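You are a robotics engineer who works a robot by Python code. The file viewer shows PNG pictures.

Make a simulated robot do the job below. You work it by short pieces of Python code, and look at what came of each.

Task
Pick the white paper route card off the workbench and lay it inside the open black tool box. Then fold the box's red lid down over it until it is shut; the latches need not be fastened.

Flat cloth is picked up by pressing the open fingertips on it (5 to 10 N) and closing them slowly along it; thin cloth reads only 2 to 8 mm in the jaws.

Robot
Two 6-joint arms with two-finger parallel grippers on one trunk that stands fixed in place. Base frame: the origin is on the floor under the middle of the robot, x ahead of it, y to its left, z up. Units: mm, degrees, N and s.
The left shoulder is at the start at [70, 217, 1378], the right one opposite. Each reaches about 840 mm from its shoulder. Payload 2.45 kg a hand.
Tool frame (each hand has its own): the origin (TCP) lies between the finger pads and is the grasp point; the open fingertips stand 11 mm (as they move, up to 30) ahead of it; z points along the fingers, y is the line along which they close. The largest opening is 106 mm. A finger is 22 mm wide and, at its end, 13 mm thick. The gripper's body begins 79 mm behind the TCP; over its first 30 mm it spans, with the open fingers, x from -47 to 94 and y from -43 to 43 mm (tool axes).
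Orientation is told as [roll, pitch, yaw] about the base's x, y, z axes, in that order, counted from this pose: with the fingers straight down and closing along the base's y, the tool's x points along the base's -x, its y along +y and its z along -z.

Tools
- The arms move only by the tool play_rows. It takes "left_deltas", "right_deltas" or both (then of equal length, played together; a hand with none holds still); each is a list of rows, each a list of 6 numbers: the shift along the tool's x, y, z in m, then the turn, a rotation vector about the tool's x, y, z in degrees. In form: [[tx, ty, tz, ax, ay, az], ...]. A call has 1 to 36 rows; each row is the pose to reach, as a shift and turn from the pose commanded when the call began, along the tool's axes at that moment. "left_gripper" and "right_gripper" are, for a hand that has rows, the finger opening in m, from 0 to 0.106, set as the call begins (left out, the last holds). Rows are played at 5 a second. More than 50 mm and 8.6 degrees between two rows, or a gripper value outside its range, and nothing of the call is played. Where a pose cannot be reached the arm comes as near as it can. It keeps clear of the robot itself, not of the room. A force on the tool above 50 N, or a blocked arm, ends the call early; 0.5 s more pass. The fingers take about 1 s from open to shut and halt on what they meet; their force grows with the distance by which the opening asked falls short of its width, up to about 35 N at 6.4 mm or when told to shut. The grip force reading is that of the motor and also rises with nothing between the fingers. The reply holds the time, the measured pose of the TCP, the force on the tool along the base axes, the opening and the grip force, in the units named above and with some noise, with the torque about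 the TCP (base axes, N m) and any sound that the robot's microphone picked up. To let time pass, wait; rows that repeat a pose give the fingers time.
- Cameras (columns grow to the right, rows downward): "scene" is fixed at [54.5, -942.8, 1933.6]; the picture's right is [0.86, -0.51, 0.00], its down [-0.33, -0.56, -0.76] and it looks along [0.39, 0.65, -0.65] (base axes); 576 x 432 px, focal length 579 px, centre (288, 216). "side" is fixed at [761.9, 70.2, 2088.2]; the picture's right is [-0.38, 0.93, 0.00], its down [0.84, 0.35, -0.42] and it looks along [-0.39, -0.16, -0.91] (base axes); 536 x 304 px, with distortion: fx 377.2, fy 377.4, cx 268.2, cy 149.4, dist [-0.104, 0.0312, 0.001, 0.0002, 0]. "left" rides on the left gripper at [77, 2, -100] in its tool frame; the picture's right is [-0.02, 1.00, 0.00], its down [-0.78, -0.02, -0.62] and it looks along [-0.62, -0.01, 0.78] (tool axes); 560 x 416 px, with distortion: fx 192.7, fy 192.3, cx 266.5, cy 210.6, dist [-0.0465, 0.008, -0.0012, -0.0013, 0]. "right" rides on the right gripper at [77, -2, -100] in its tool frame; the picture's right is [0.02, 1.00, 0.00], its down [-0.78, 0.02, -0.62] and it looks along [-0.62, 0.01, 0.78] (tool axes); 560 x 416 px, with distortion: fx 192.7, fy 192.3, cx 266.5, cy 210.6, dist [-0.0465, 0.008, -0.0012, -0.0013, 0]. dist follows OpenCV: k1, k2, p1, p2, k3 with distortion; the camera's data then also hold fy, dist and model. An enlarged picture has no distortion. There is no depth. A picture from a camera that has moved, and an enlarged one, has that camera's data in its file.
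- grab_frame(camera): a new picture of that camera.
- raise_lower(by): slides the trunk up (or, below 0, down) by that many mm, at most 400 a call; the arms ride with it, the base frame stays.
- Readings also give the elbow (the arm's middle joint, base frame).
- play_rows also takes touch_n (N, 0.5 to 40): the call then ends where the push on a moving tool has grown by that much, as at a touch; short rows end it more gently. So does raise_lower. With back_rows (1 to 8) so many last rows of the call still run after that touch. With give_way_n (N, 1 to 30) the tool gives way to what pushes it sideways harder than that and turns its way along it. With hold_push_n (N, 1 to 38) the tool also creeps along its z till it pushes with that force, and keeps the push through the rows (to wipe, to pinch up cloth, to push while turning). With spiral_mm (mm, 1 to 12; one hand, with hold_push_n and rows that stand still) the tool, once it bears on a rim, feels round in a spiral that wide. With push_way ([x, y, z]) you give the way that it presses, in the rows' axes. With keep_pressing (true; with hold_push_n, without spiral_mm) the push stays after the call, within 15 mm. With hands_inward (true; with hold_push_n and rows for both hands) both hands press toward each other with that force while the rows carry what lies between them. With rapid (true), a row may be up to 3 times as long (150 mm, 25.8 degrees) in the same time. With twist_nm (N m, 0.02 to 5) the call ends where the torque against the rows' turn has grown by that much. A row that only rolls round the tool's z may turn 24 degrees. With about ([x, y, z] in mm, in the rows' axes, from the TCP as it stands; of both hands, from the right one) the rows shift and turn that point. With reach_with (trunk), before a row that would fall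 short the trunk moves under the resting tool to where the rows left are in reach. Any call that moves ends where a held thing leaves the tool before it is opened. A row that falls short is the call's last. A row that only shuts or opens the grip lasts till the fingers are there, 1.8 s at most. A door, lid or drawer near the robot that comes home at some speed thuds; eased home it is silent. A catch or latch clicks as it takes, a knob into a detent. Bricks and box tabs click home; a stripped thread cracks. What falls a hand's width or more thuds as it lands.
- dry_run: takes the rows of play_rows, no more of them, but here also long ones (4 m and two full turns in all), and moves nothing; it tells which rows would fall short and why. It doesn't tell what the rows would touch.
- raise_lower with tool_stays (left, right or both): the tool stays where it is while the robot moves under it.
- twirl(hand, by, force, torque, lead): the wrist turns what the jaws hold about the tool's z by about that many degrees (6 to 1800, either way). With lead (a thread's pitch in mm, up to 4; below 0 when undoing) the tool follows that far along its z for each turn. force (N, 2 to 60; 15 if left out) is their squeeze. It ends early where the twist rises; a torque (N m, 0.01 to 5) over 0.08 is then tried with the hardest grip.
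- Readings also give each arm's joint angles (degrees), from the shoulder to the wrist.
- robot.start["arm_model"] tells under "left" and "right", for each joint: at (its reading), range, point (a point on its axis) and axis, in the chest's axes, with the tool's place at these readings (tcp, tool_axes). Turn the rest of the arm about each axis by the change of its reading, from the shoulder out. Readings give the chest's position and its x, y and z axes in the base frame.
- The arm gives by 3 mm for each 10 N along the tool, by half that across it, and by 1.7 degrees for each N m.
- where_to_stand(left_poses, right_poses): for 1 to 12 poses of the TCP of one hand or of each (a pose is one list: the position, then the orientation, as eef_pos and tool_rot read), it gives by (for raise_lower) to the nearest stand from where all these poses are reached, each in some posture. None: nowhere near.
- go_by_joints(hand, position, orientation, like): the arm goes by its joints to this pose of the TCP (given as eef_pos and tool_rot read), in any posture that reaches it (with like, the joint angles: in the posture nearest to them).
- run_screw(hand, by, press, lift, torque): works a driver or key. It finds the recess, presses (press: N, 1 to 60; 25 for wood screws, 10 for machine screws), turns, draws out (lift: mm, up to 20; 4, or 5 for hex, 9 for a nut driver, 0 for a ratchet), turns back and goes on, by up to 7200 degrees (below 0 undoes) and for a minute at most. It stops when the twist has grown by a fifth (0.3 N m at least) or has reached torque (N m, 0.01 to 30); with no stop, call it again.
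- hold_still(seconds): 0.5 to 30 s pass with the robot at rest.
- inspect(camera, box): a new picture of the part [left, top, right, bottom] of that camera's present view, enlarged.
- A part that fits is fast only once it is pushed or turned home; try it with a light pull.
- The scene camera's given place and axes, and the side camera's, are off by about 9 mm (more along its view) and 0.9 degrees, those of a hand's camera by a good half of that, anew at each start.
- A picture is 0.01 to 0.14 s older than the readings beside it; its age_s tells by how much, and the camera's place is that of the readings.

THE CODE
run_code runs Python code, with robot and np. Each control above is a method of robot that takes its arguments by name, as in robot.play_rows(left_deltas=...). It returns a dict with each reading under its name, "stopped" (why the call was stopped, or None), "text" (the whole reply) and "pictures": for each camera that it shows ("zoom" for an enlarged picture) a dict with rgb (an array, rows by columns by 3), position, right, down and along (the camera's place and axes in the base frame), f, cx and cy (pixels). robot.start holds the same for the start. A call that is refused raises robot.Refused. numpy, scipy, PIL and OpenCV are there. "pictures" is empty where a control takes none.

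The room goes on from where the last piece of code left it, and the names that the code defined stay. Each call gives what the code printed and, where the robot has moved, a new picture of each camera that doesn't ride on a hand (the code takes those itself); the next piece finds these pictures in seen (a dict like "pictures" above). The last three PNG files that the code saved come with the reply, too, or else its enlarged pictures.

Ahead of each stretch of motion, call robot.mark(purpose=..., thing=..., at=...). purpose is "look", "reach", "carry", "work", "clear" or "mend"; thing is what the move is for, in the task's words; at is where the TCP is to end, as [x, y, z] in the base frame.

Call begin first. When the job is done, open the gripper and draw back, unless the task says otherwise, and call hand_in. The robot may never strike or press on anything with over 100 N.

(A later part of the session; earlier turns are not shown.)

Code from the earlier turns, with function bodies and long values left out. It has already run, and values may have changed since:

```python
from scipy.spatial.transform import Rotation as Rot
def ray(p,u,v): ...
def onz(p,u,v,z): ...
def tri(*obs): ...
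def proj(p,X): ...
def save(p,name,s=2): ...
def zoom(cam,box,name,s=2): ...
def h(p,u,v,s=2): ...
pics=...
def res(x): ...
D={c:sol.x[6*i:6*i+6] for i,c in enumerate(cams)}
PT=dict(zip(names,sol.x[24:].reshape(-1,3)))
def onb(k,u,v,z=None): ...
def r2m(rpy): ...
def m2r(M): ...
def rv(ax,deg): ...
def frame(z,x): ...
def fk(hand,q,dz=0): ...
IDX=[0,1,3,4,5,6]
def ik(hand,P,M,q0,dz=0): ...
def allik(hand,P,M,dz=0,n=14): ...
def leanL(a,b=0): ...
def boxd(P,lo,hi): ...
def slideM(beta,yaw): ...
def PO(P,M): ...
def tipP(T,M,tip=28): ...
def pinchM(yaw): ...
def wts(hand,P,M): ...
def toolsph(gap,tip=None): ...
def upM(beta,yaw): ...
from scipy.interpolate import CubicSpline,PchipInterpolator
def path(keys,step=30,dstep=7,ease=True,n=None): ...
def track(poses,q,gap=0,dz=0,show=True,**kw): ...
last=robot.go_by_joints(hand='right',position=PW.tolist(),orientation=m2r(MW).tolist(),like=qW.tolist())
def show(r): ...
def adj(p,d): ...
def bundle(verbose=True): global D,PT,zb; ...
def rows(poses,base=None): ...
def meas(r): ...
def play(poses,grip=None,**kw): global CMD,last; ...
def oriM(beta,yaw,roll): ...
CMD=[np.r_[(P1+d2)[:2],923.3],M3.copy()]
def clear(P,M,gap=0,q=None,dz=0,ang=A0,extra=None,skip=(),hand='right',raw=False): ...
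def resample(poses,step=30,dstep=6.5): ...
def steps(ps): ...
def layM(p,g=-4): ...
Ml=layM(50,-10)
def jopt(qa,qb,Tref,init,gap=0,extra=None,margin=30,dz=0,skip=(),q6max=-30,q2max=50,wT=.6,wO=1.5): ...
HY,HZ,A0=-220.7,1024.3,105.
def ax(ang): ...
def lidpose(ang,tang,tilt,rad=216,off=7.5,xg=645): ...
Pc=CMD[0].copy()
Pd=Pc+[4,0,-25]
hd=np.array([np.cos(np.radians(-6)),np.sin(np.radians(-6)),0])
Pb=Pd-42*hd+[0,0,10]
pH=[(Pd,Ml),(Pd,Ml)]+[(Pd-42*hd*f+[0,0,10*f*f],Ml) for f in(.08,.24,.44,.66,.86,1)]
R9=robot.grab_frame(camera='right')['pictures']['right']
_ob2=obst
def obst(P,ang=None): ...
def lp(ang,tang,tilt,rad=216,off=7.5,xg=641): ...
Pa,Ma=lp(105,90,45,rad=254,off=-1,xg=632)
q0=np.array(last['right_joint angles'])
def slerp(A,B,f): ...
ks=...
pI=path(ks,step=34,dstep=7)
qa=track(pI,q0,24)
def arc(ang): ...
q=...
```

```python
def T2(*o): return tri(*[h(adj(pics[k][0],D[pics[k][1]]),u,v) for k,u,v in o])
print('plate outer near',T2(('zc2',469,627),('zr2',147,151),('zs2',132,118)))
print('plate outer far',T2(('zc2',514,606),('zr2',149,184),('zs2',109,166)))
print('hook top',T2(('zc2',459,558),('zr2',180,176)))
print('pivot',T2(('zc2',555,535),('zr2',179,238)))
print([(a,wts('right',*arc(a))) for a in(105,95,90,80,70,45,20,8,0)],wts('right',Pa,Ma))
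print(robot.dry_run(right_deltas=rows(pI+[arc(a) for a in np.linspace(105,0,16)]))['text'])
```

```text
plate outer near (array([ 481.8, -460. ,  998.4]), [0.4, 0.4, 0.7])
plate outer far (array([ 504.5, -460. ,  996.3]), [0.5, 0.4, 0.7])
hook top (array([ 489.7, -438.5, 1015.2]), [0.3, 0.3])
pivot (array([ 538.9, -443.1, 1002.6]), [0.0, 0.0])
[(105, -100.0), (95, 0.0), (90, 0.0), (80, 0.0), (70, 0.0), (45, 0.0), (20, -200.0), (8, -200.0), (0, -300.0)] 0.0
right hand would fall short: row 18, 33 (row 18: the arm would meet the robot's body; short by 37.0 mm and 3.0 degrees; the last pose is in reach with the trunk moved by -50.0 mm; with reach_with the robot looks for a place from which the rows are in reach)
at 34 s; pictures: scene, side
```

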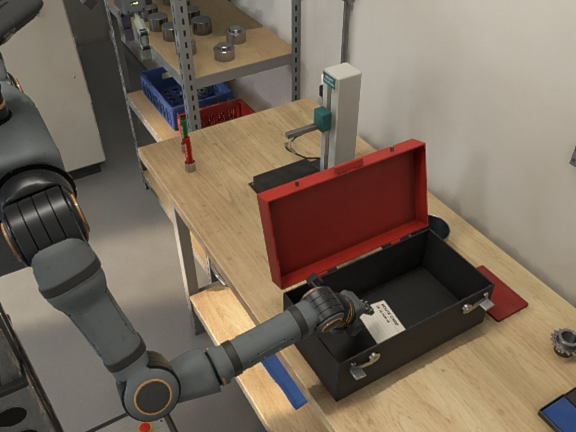

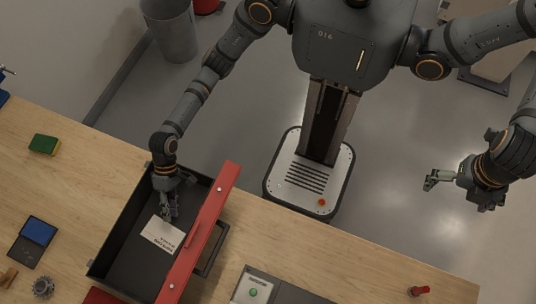

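```python
robot.mark(purpose='reach',thing='red lid',at=arc(105)[0].round().tolist())
play(pI)
if not last['stopped']:
    last=robot.raise_lower(by=-85,tool_stays='right');show(last)
    m=meas(last);print((m[0]-CMD[0]).round(1),np.degrees(Rot.from_matrix(m[1]@CMD[1].T).as_rotvec()).round(2))
R10=robot.grab_frame(camera='right')['pictures']['right'];save(R10,'r.png')
zr12=zoom('right',[210,110,340,230],'r2.png')
zc12=zoom('scene',[285,110,395,192],'c.png')
```

```text
stopped None
t: 38.1
right_eef_pos: [623.3, -153.2, 1296.0]
right_tool_rot: [-0.1, -45.2, 0.2]
right_ft_force: [0.8, 0.2, 0.3]
right_ft_torque: [0.02, 0.01, -0.03]
right_finger_gap: 23.5
right_grip_force: 0.0
right_joint angles: [41.7, -16.6, 0.0, 109.5, -17.3, -105.1, -5.8]
right_elbow: [281.7, -128.5, 1184.4]
right joints allow a turn about the tool's z of: [170.0, -160.0]
trunk travel left (down, up): [-851.0, 89.0]
chest position: [3.5, 1.5, 1377.6]
meas-target [ 4.   2.7 -1.5] [-0.07 -0.2   0.13]
stopped None
t: 40.1
right_eef_pos: [622.0, -152.9, 1296.6]
right_tool_rot: [0.0, -45.2, 0.1]
right_ft_force: [0.1, 0.1, 0.5]
right_ft_torque: [-0.02, 0.02, 0.02]
right_finger_gap: 23.5
right_grip_force: 0.0
right_joint angles: [56.5, -14.5, 0.0, 103.7, -15.7, -114.5, -3.8]
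right_elbow: [326.6, -140.4, 1158.2]
trunk travel left (down, up): [-766.0, 174.0]
chest position: [4.1, 1.6, 1292.5]
[ 2.7  3.  -0.9] [ 0.  -0.2  0.1]
at 40 s; pictures: scene, side, r.png, r2.png, c.png
```

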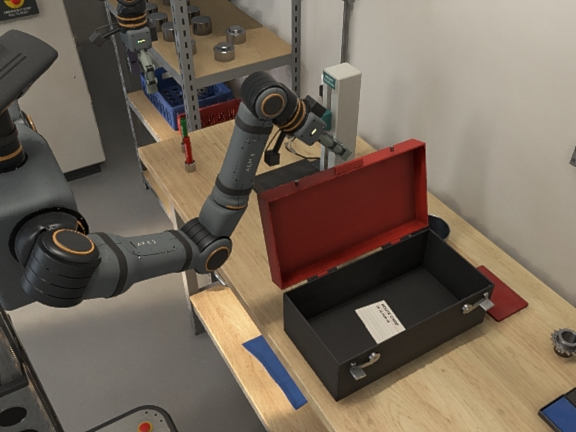

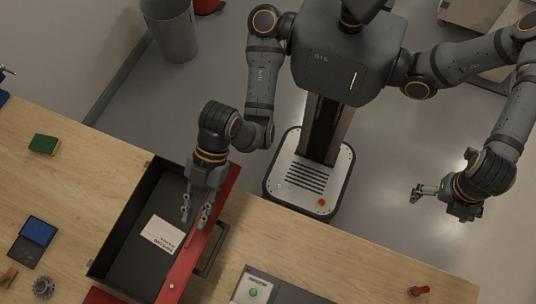

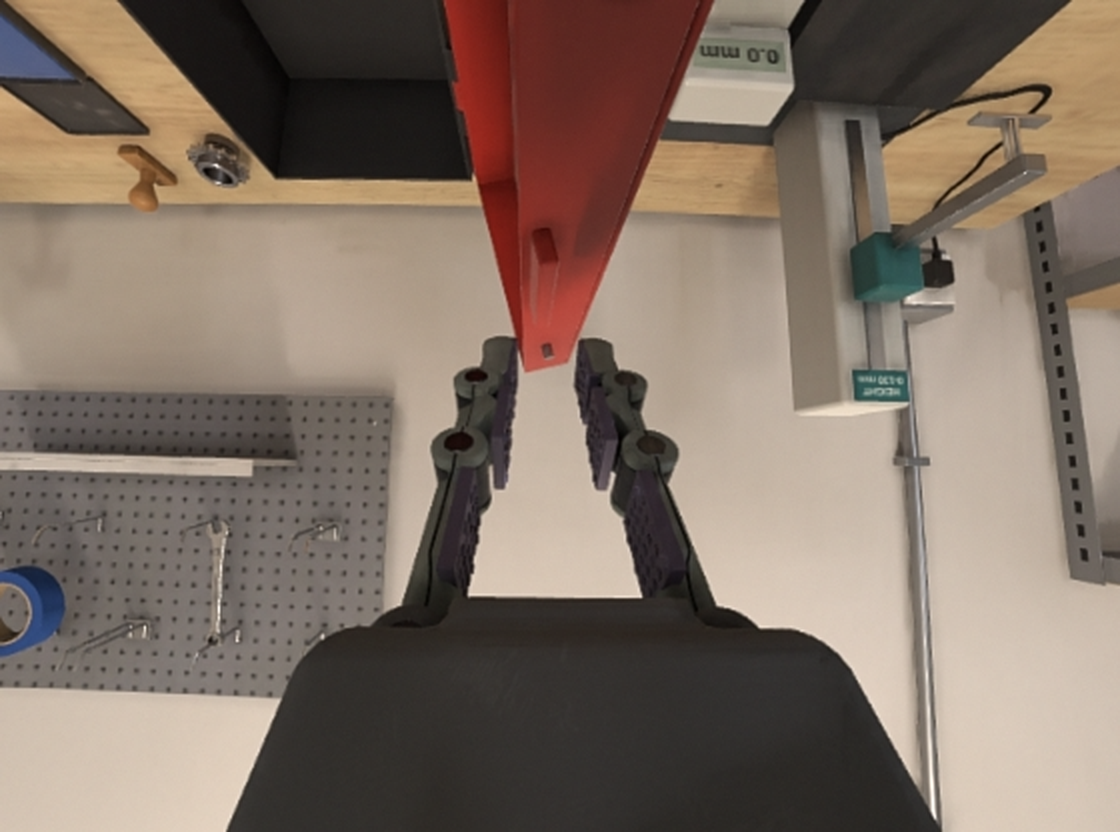

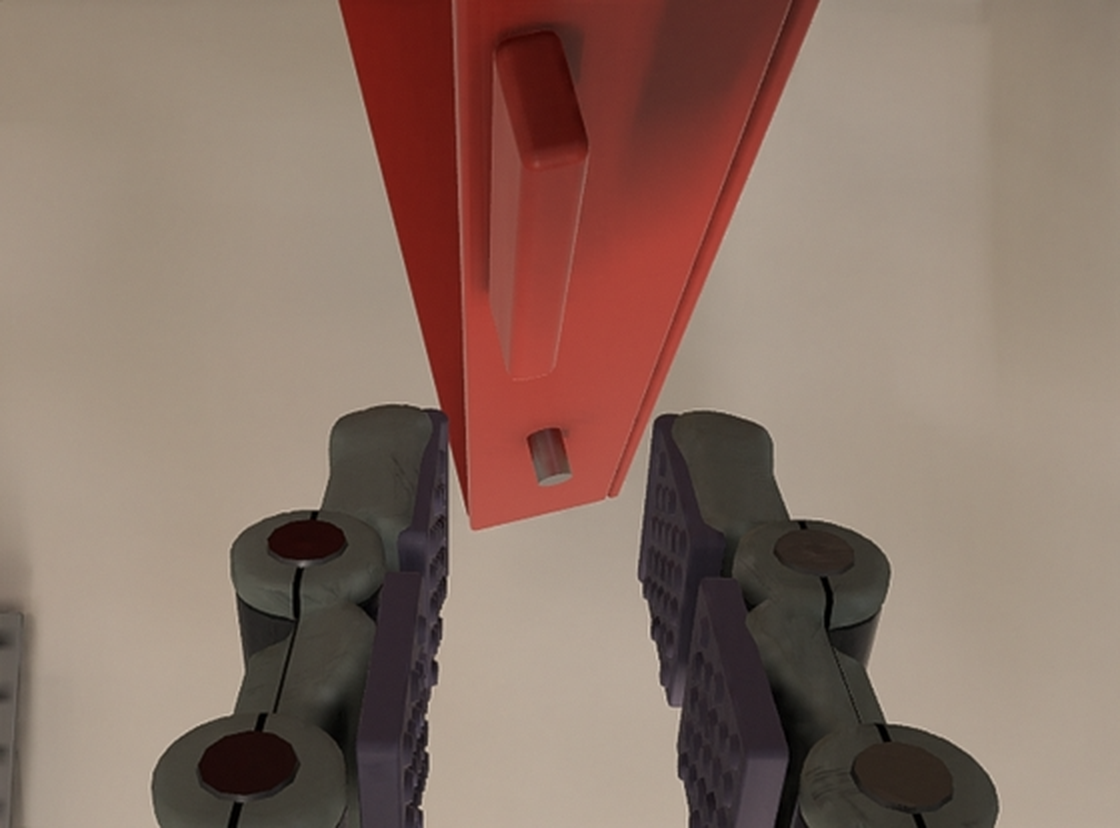

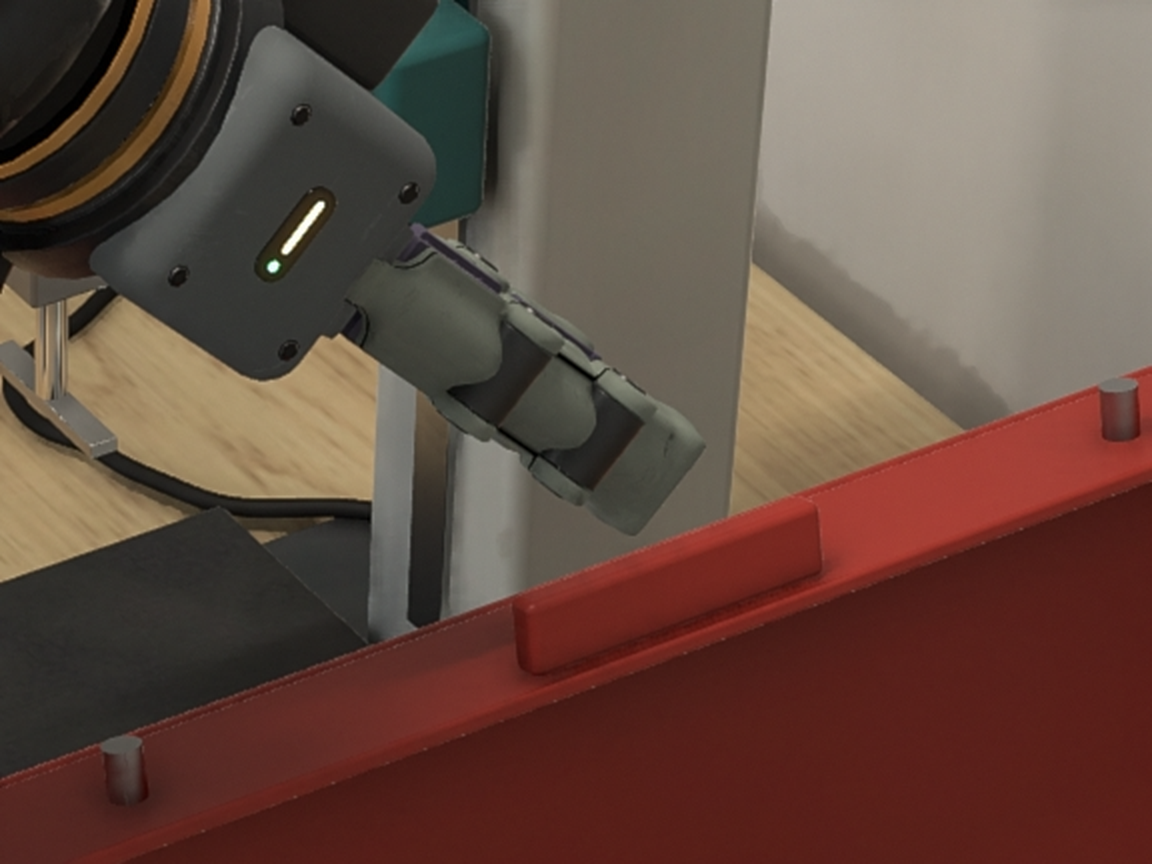

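```python
pics.update({'zr12':(zr12,'R'),'zc12':(zc12,'C'),'R10':(R10,'R')})
def onx(k,u,v,x):
    p,c=pics[k];o,d=ray(adj(p,D[c]),*h(None,u,v)[1:]);return (o+d*(x-o[0])/d[0]).round(1)
print('tab top near',onx('zr12',558,163,626),'base',onx('zr12',523,34,625.5),'far',onx('zr12',532,379,695.5),'pinF',onx('zr12',554,479,781),'corner',onx('zr12',471,531,860))
print('rimFR',onx('R10',275,179,860))
Pm,Mm=meas(last)
for u,v in ((441,409),(660,414)):
    o,d=ray(adj(zr12,D['R']),*h(None,u,v)[1:]);o=Mm.T@(o-Pm);d=Mm.T@d;print('tip',o+d*(10.5-o[0])/d[0])
print('scene tip pred',proj(adj(zc12,D['C']),[Pm+Mm@[10.5,-22,28.5],Pm+Mm@[-10.5,-22,28.5]])*2+.5,'seen (632,537),(707,443); px/mm',zc12['f']*2/1230)
angs=np.linspace(105,0,22)
print(robot.dry_run(right_deltas=rows(path([tuple(CMD),arc(105)],step=10)+[arc(a) for a in angs[1:]]+[arc(-2)]))['text'])
```

```text
tab top near [ 626.  -155.4 1245.1] base [ 625.5 -159.6 1230.2] far [ 695.5 -155.3 1244.9] pinF [ 781.  -146.5 1237.6] corner [ 860.  -166.  1231.3]
rimFR [ 860.  -436.5 1024. ]
tip [ 10.5  -15.14  24.76]
tip [10.5   9.9  24.76]
scene tip pred [[627.   537.51]
 [695.4  450.18]] seen (632,537),(707,443); px/mm 4.930243902439024
every row is in reach
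at 40 s; pictures: scene, side
```

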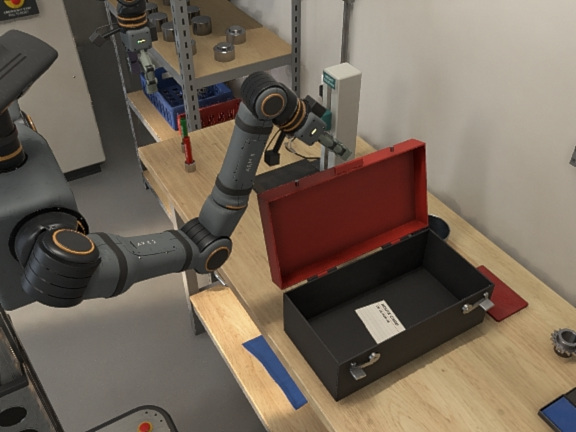

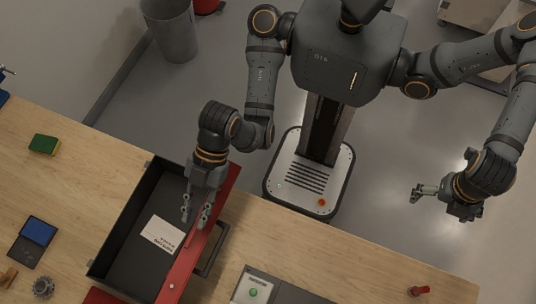

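```python
P1,M1=arc(105)
pJ=path([tuple(CMD),(P1+[0,-.5,0],M1)],step=9)
play(pJ)
zr13=zoom('right',[220,130,330,230],'r2.png')
zc13=zoom('scene',[285,125,395,207],'c.png')
zl13=zoom('left',[0,235,110,317],'l.png')
```

```text
stopped None
t: 42.4
right_eef_pos: [632.6, -154.4, 1256.0]
right_tool_rot: [-3.9, -44.9, 2.8]
right_ft_force: [-0.3, -0.3, -0.1]
right_ft_torque: [-0.02, 0.01, -0.03]
right_finger_gap: 23.5
right_grip_force: 0.1
right_joint angles: [50.2, -15.9, 0.0, 104.4, -18.8, -108.7, -6.7]
right_elbow: [310.1, -132.1, 1131.9]
right joints allow a turn about the tool's z of: [180.0, -160.0]
trunk travel left (down, up): [-766.0, 174.0]
chest position: [4.1, 1.6, 1292.5]
meas-target [ 4.3  2.5 -1.5] [0.24 0.03 0.04]
at 42 s; pictures: scene, side, r2.png, c.png, l.png
```

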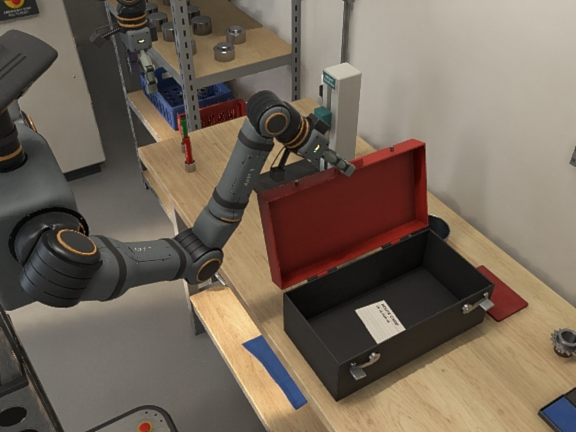

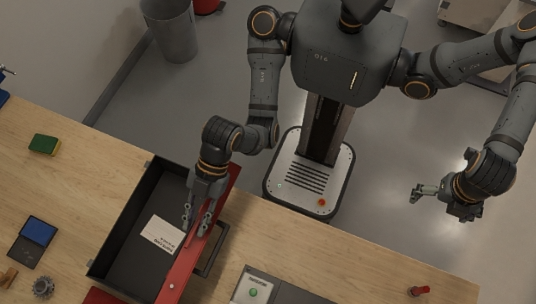

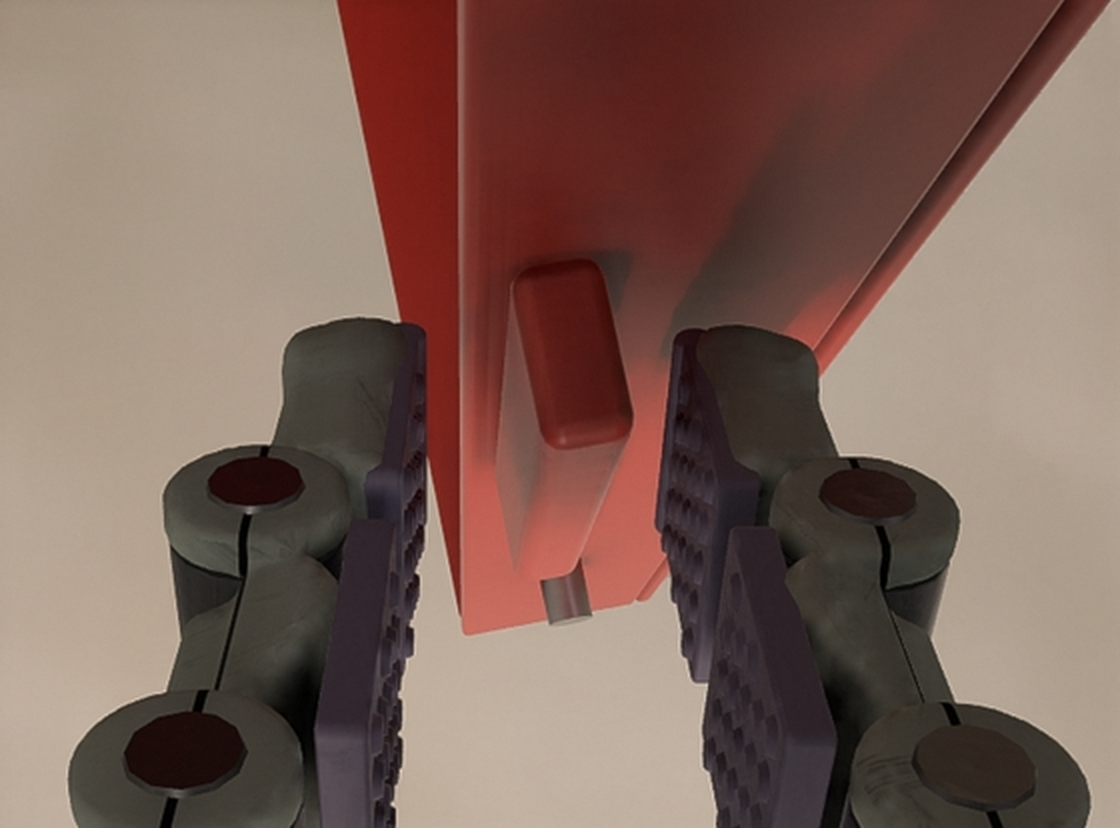

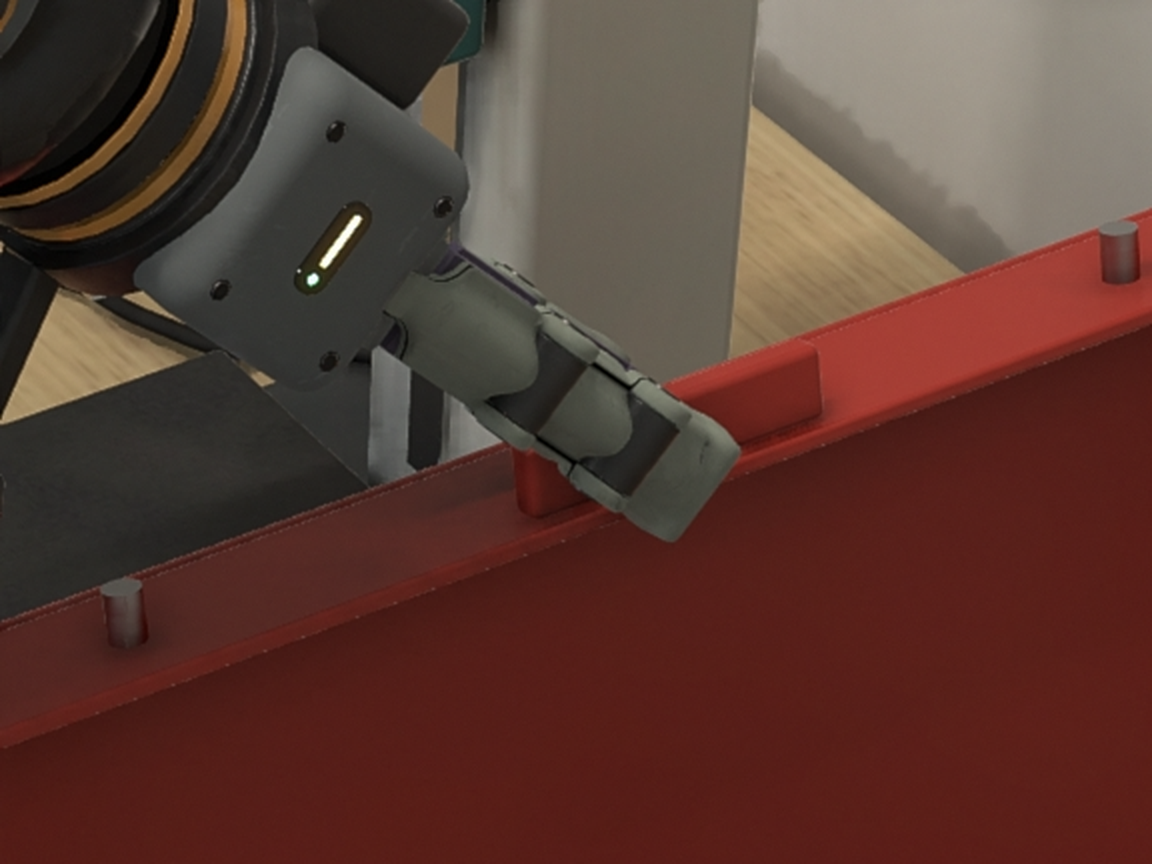

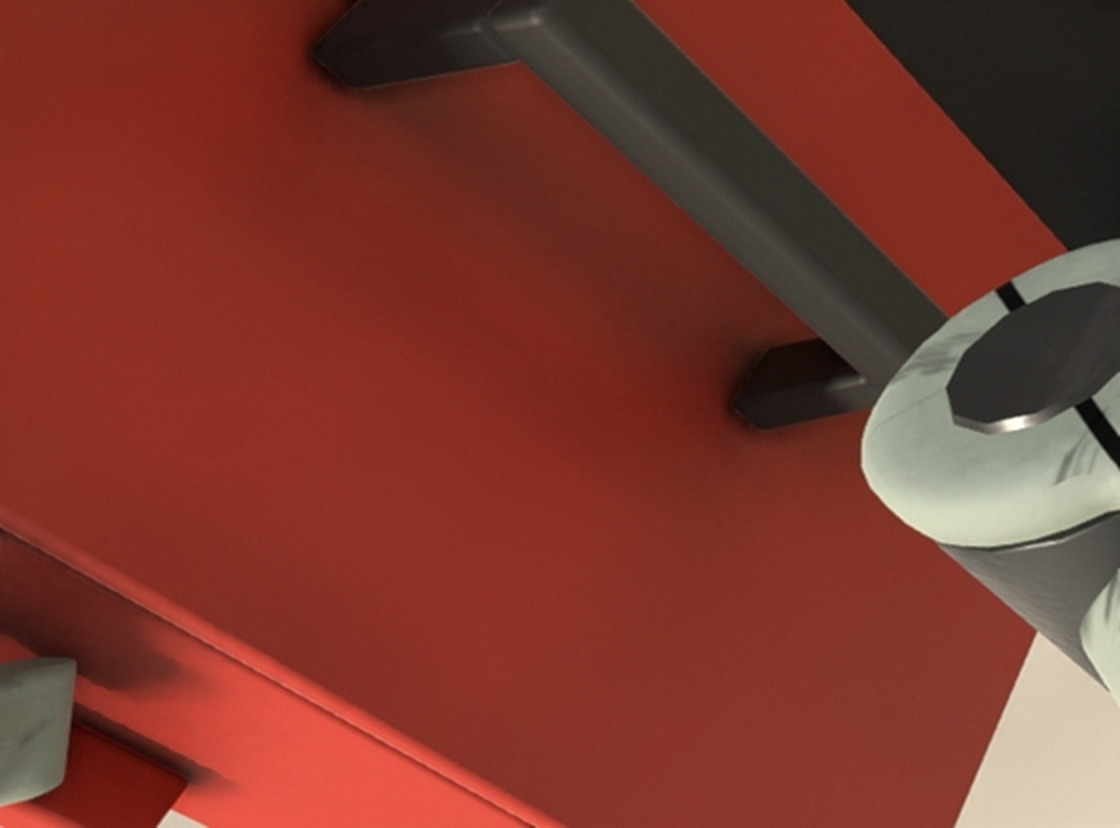

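```python
def depth(k,ang,pts):
    er,en=ax(ang)
    for nm,u,v,x in pts:
        Q=onx(k,u,v,x)-[0,HY,HZ];print(nm,round(Q@er,1),round(Q@en,1))
pics['zr13']=(zr13,'R')
depth('zr13',105,[('tab base',555,261,625.5),('tab top',593,445,626),('pad out',690,329,643),('pad in',415,324,643)])
robot.mark(purpose='work',thing='red lid',at=arc(0)[0].round().tolist())
play([arc(a) for a in (105,104.3,102.5,99.5,95.5,91,86.5,83,80.8,80)],grip=14)
zr14=zoom('right',[220,130,330,230],'r2.png')
```

```text
tab base 214.9 6.5
tab top 230.8 6.5
pad out 217.5 20.2
pad in 212.1 -5.4
stopped None
t: 45.3
right_eef_pos: [630.9, -254.8, 1263.5]
right_tool_rot: [17.8, -44.0, -12.4]
right_ft_force: [-0.9, 0.3, 1.1]
right_ft_torque: [0.01, -0.01, 0.01]
right_finger_gap: 13.6
right_grip_force: 0.2
right_joint angles: [50.5, 17.2, 0.0, 104.5, 27.6, -107.2, 16.4]
right_elbow: [307.5, -303.2, 1134.7]
right joints allow a turn about the tool's z of: [150.0, -180.0]
trunk travel left (down, up): [-766.0, 174.0]
chest position: [3.3, 0.3, 1293.6]
meas-target [ 2.8  2.1 -1.4] [-0.1  -0.02  0.17]
at 45 s; pictures: scene, side, r2.png
```

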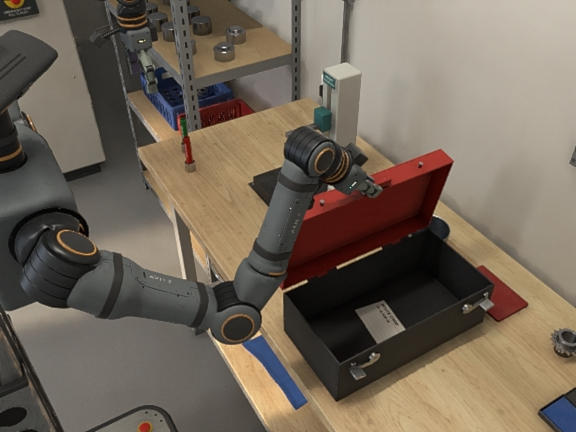

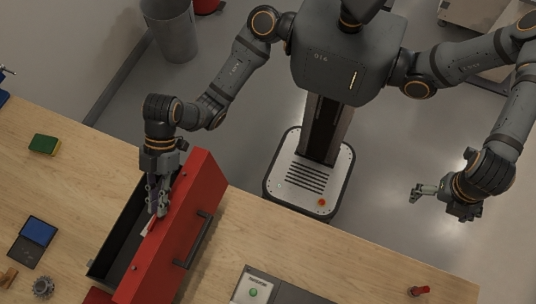

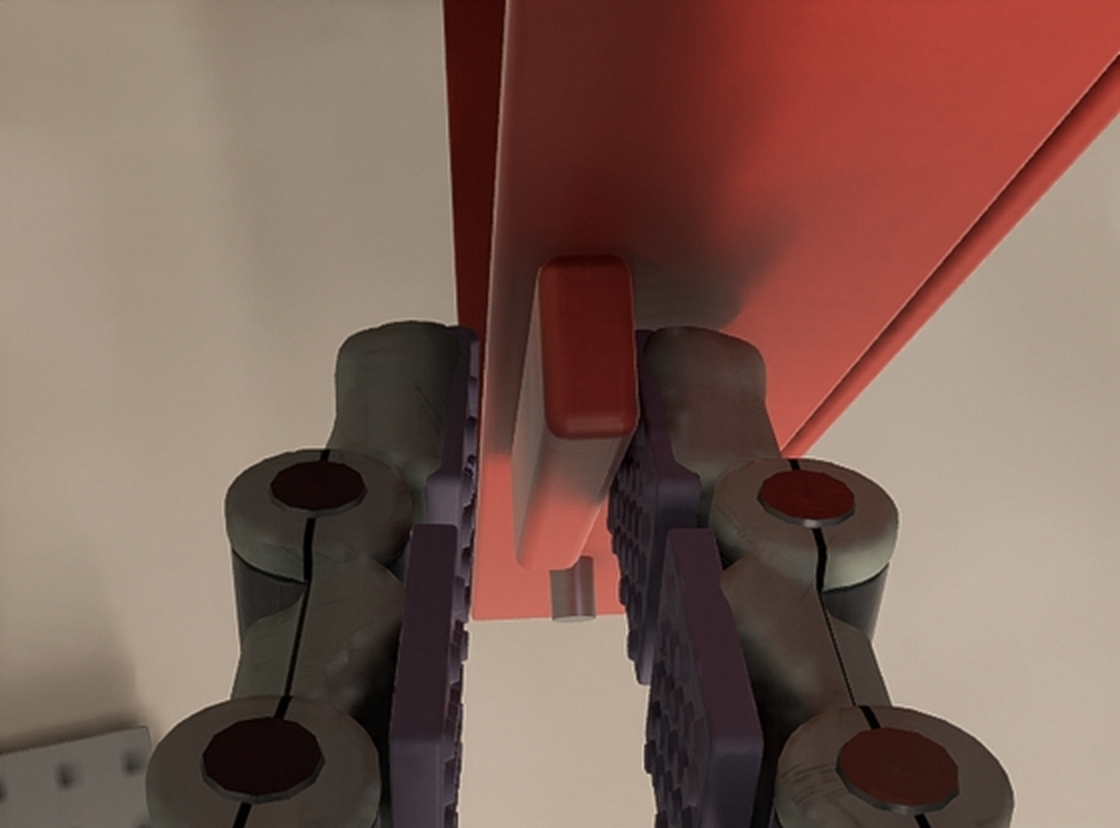

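```python
pK=[arc(a) for a in (78.5,75.5,71.5,67,62,57,52,47,42,37,32,27.5,23.7,21.2,20)]
t=robot.dry_run(right_deltas=rows(pK+[arc(a) for a in(15,10,5,0,-2)]))['text'];print(t);assert 'every row' in t
play(pK)
zr15=zoom('right',[220,130,330,230],'r2.png')
R11=robot.grab_frame(camera='right')['pictures']['right'];save(R11,'r.png')
zs15=zoom('side',[80,175,180,245],'s.png')
```

```text
every row is in reach
stopped None
t: 48.9
right_eef_pos: [632.0, -448.3, 1114.3]
right_tool_rot: [73.9, -16.4, -44.5]
right_ft_force: [1.7, -1.8, -1.5]
right_ft_torque: [-0.02, 0.02, -0.03]
right_finger_gap: 13.6
right_grip_force: 1.0
right_joint angles: [25.7, 52.5, 0.0, 64.8, 114.5, -65.0, 0.9]
right_elbow: [175.3, -453.8, 1142.3]
right joints allow a turn about the tool's z of: [170.0, -170.0]
trunk travel left (down, up): [-766.0, 174.0]
chest position: [4.0, -1.1, 1292.4]
meas-target [ 4.7 -1.5 -1.8] [0.17 0.12 0.14]
at 49 s; pictures: scene, side, r2.png, r.png, s.png
```

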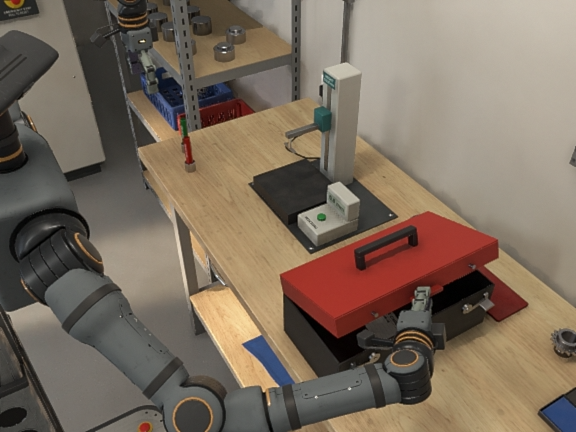

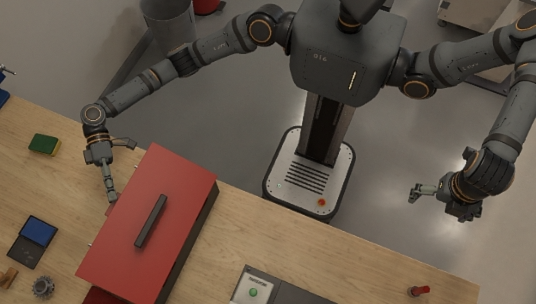

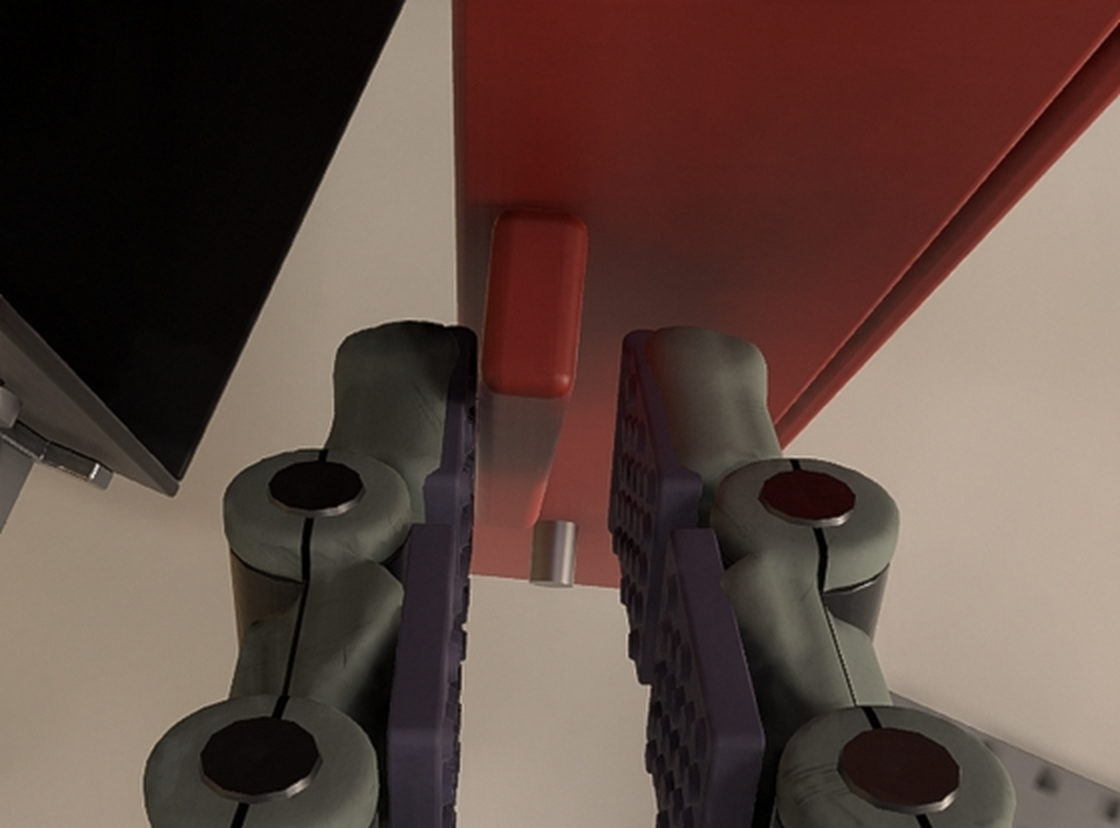

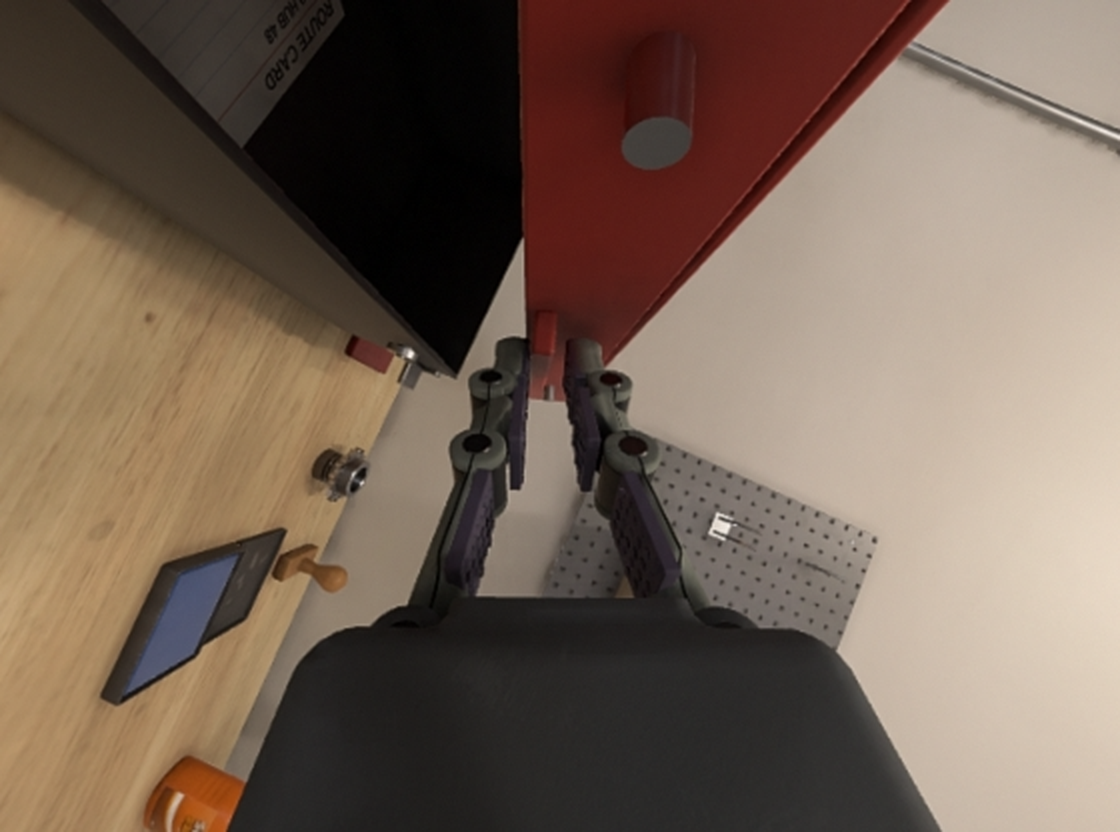

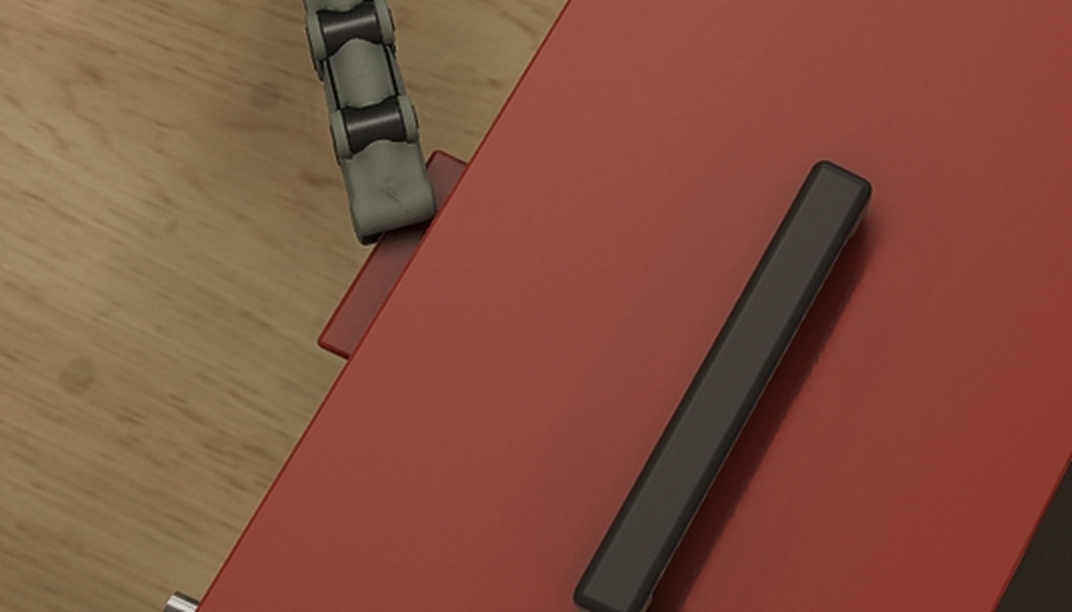

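```python
def arc2(a): return lp(a,a+float(np.interp(a,[0,20],[4.5,3])),float(np.interp(a,[0,20],[47.5,47])),rad=float(np.interp(a,[0,14,20],[214.8,214.8,216.8])))
pL=[arc2(a) for a in (19,17,14.3,11.5,8.8,6.4,4.5,3.1,2.1,1.4,.8,.3)]
t=robot.dry_run(right_deltas=rows(pL))['text'];print(t);assert 'every row' in t
play(pL)
zr16=zoom('right',[220,130,330,230],'r2.png')
R12=robot.grab_frame(camera='right')['pictures']['right'];save(R12,'r.png')
zc16=zoom('scene',[270,200,510,410],'c.png')
```

```text
every row is in reach
stopped None
t: 52.7
right_eef_pos: [628.5, -461.8, 1035.2]
right_tool_rot: [86.6, -3.4, -47.4]
right_ft_force: [-0.1, -1.6, -0.3]
right_ft_torque: [0.01, 0.0, -0.07]
right_finger_gap: 13.4
right_grip_force: 0.1
right_joint angles: [33.2, 42.7, 0.0, 36.4, 124.3, -75.6, -12.8]
right_elbow: [214.2, -421.2, 1124.7]
right joints allow a turn about the tool's z of: [180.0, -160.0]
trunk travel left (down, up): [-766.0, 174.0]
chest position: [3.3, -0.8, 1293.2]
meas-target [1.4 0.6 0. ] [-0.03  0.2  -0.02]
at 53 s; pictures: scene, side, r2.png, r.png, c.png
```

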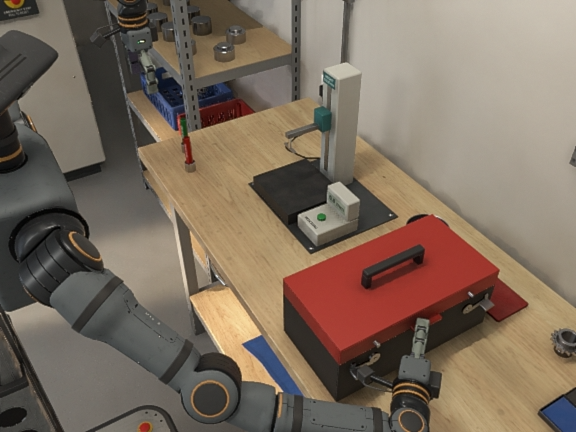

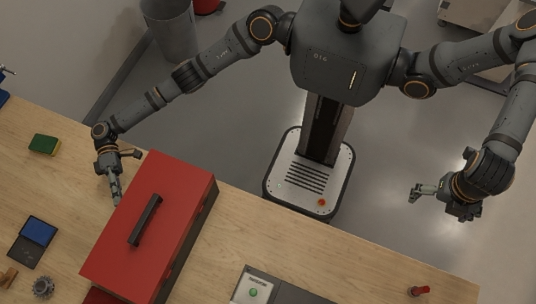

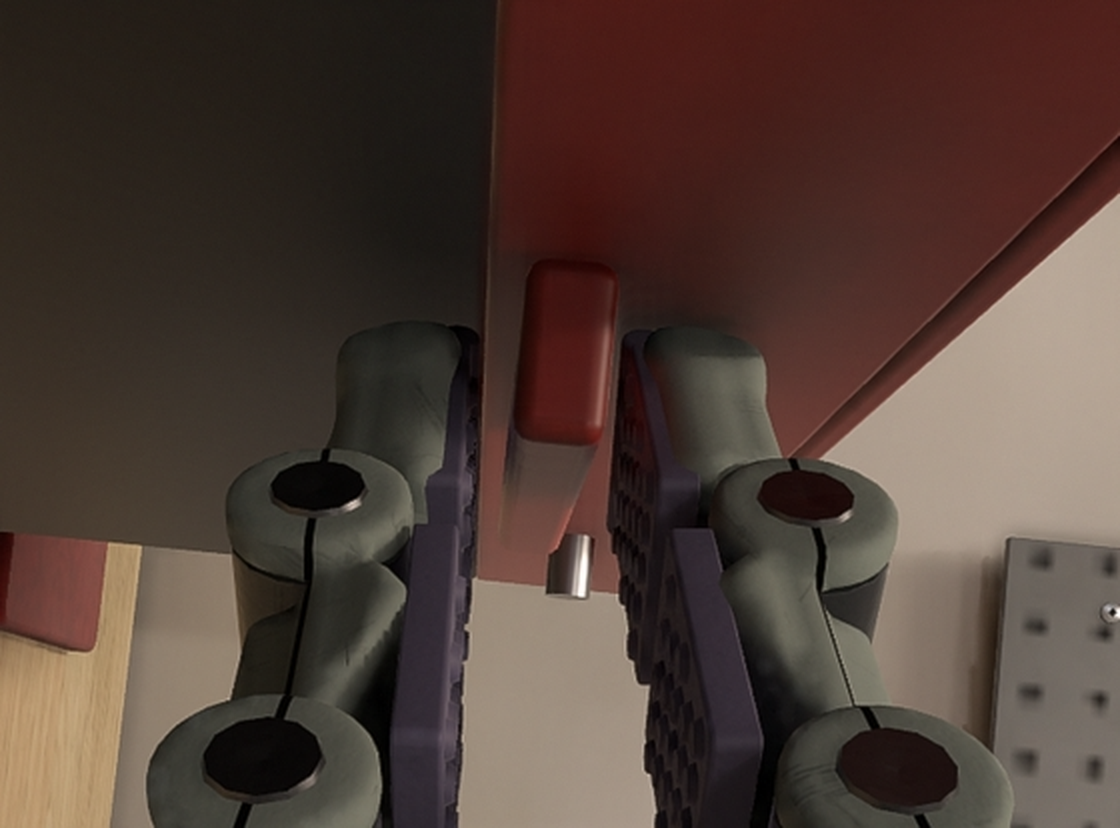

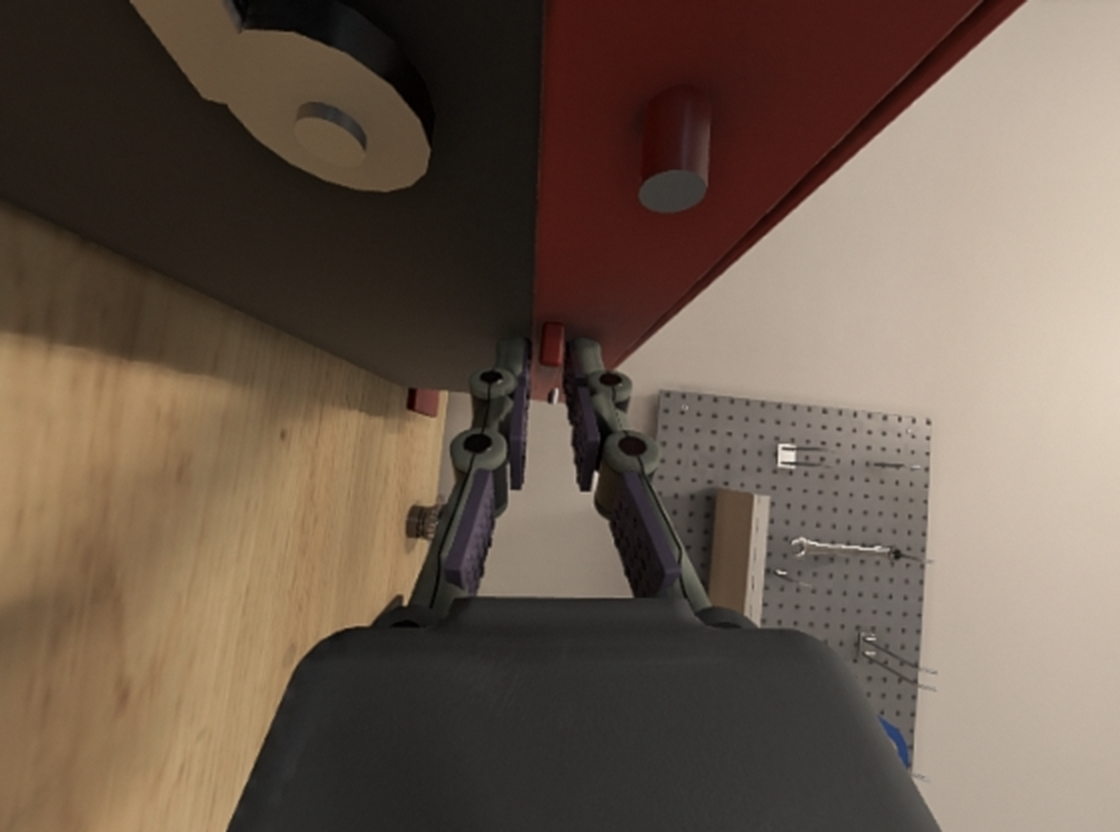

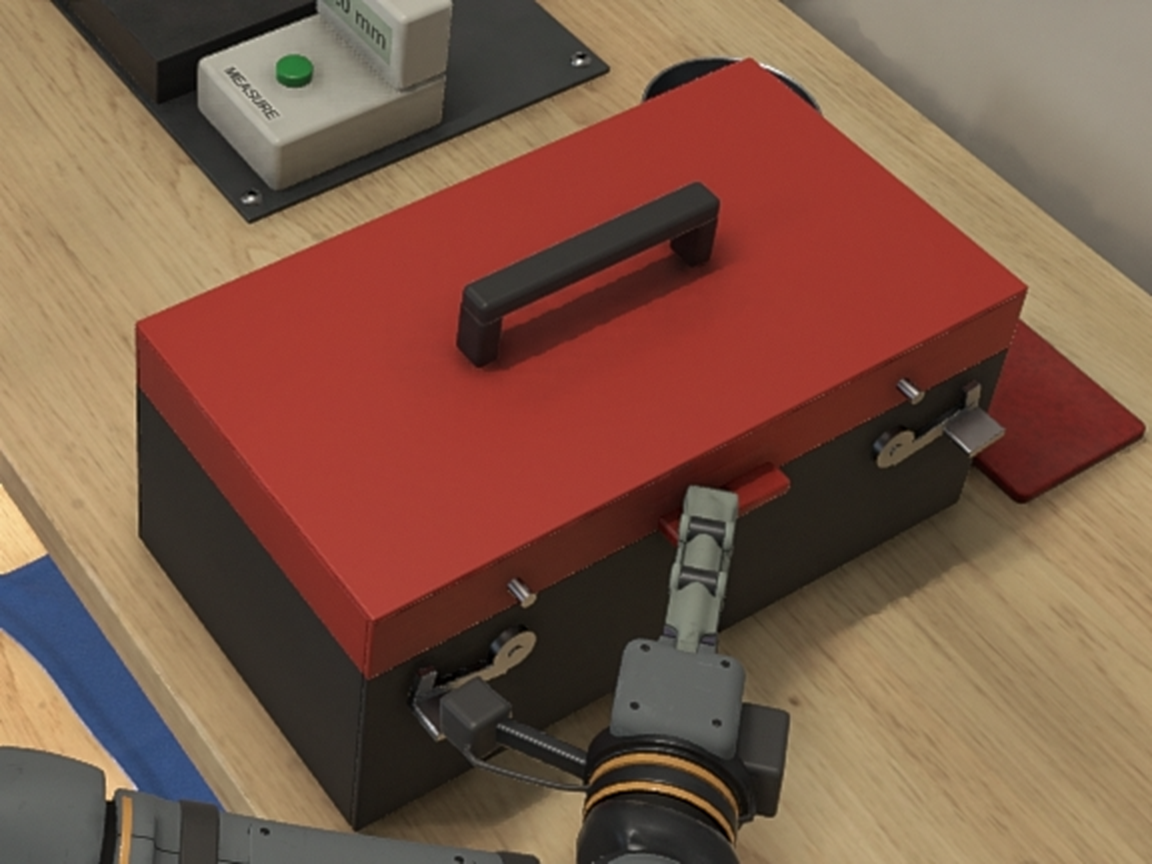

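```python
Pc,Mc=CMD[0].copy(),CMD[1].copy()
pM=path([(Pc,Mc),(Pc+[-30,-26,4],Mc),(Pc+[-125,-90,55],Mc)],step=30)
track(pM,np.array(last['right_joint angles']),60,dz=-85,ang=0)
t=robot.dry_run(right_deltas=rows(pM))['text'];print(t);assert 'every row' in t
robot.mark(purpose='clear',thing='red lid',at=pM[-1][0].round().tolist())
play(pM,grip=60)
zc17=zoom('scene',[270,200,510,410],'c.png')
zl17=zoom('left',[0,100,170,300],'l.png')
zs17=zoom('side',[60,130,290,304],'s.png')
print(proj(adj(zc17,D['C']),[PT['boxBotNL'],PT['boxBotNR'],PT['rimNR'],PT['rimFR']])*2+.5)
```

```text
[ 618. -471. 1036.] [ 33.  44.  35. 125. -77. -13.] err 0.0 ('latch', 7.8)
   [ 601. -485. 1038.] [ 30.  46.  37. 128. -78. -13.] err 0.0 ('latch', 21.6)
   [ 581. -500. 1043.] [ 26.  50.  39. 133. -79. -13.] err 0.0 ('latch', 41.3)
   [ 562. -515. 1051.] [ 22.  53.  42. 137. -79. -13.] err 0.0 ('latch', 41.4)
   [ 542. -528. 1061.] [ 17.  57.  45. 143. -79. -13.] err 0.0 ('latch', 50.6)
   [ 523. -540. 1074.] [ 11.  61.  48. 150. -79. -13.] err 0.0 ('latch', 64.7)
   [ 509. -548. 1084.] [  6.  65.  50. 155. -79. -14.] err 0.0 ('latch', 75.6)
   [ 502. -552. 1090.] [  3.  67.  51. 159. -78. -15.] err 0.0 ('latch', 81.5)
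every row is in reach
stopped None
t: 54.8
right_eef_pos: [506.6, -549.7, 1088.0]
right_tool_rot: [86.6, -3.3, -47.6]
right_ft_force: [-0.4, 0.2, 0.2]
right_ft_torque: [0.0, 0.0, 0.02]
right_finger_gap: 59.7
right_grip_force: 0.0
right_joint angles: [2.2, 67.2, 0.0, 52.2, 159.6, -77.1, -14.9]
right_elbow: [102.6, -491.9, 1176.8]
right joints allow a turn about the tool's z of: [180.0, -150.0]
trunk travel left (down, up): [-766.0, 174.0]
chest position: [2.6, -2.2, 1294.1]
meas-target [ 4.5  2.7 -2.2] [ 0.05  0.27 -0.22]
[[ 138.16  536.45]
 [ 356.27  830.16]
 [ 366.16  678.53]
 [1007.22  348.32]]
at 55 s; pictures: scene, side, c.png, l.png, s.png
```

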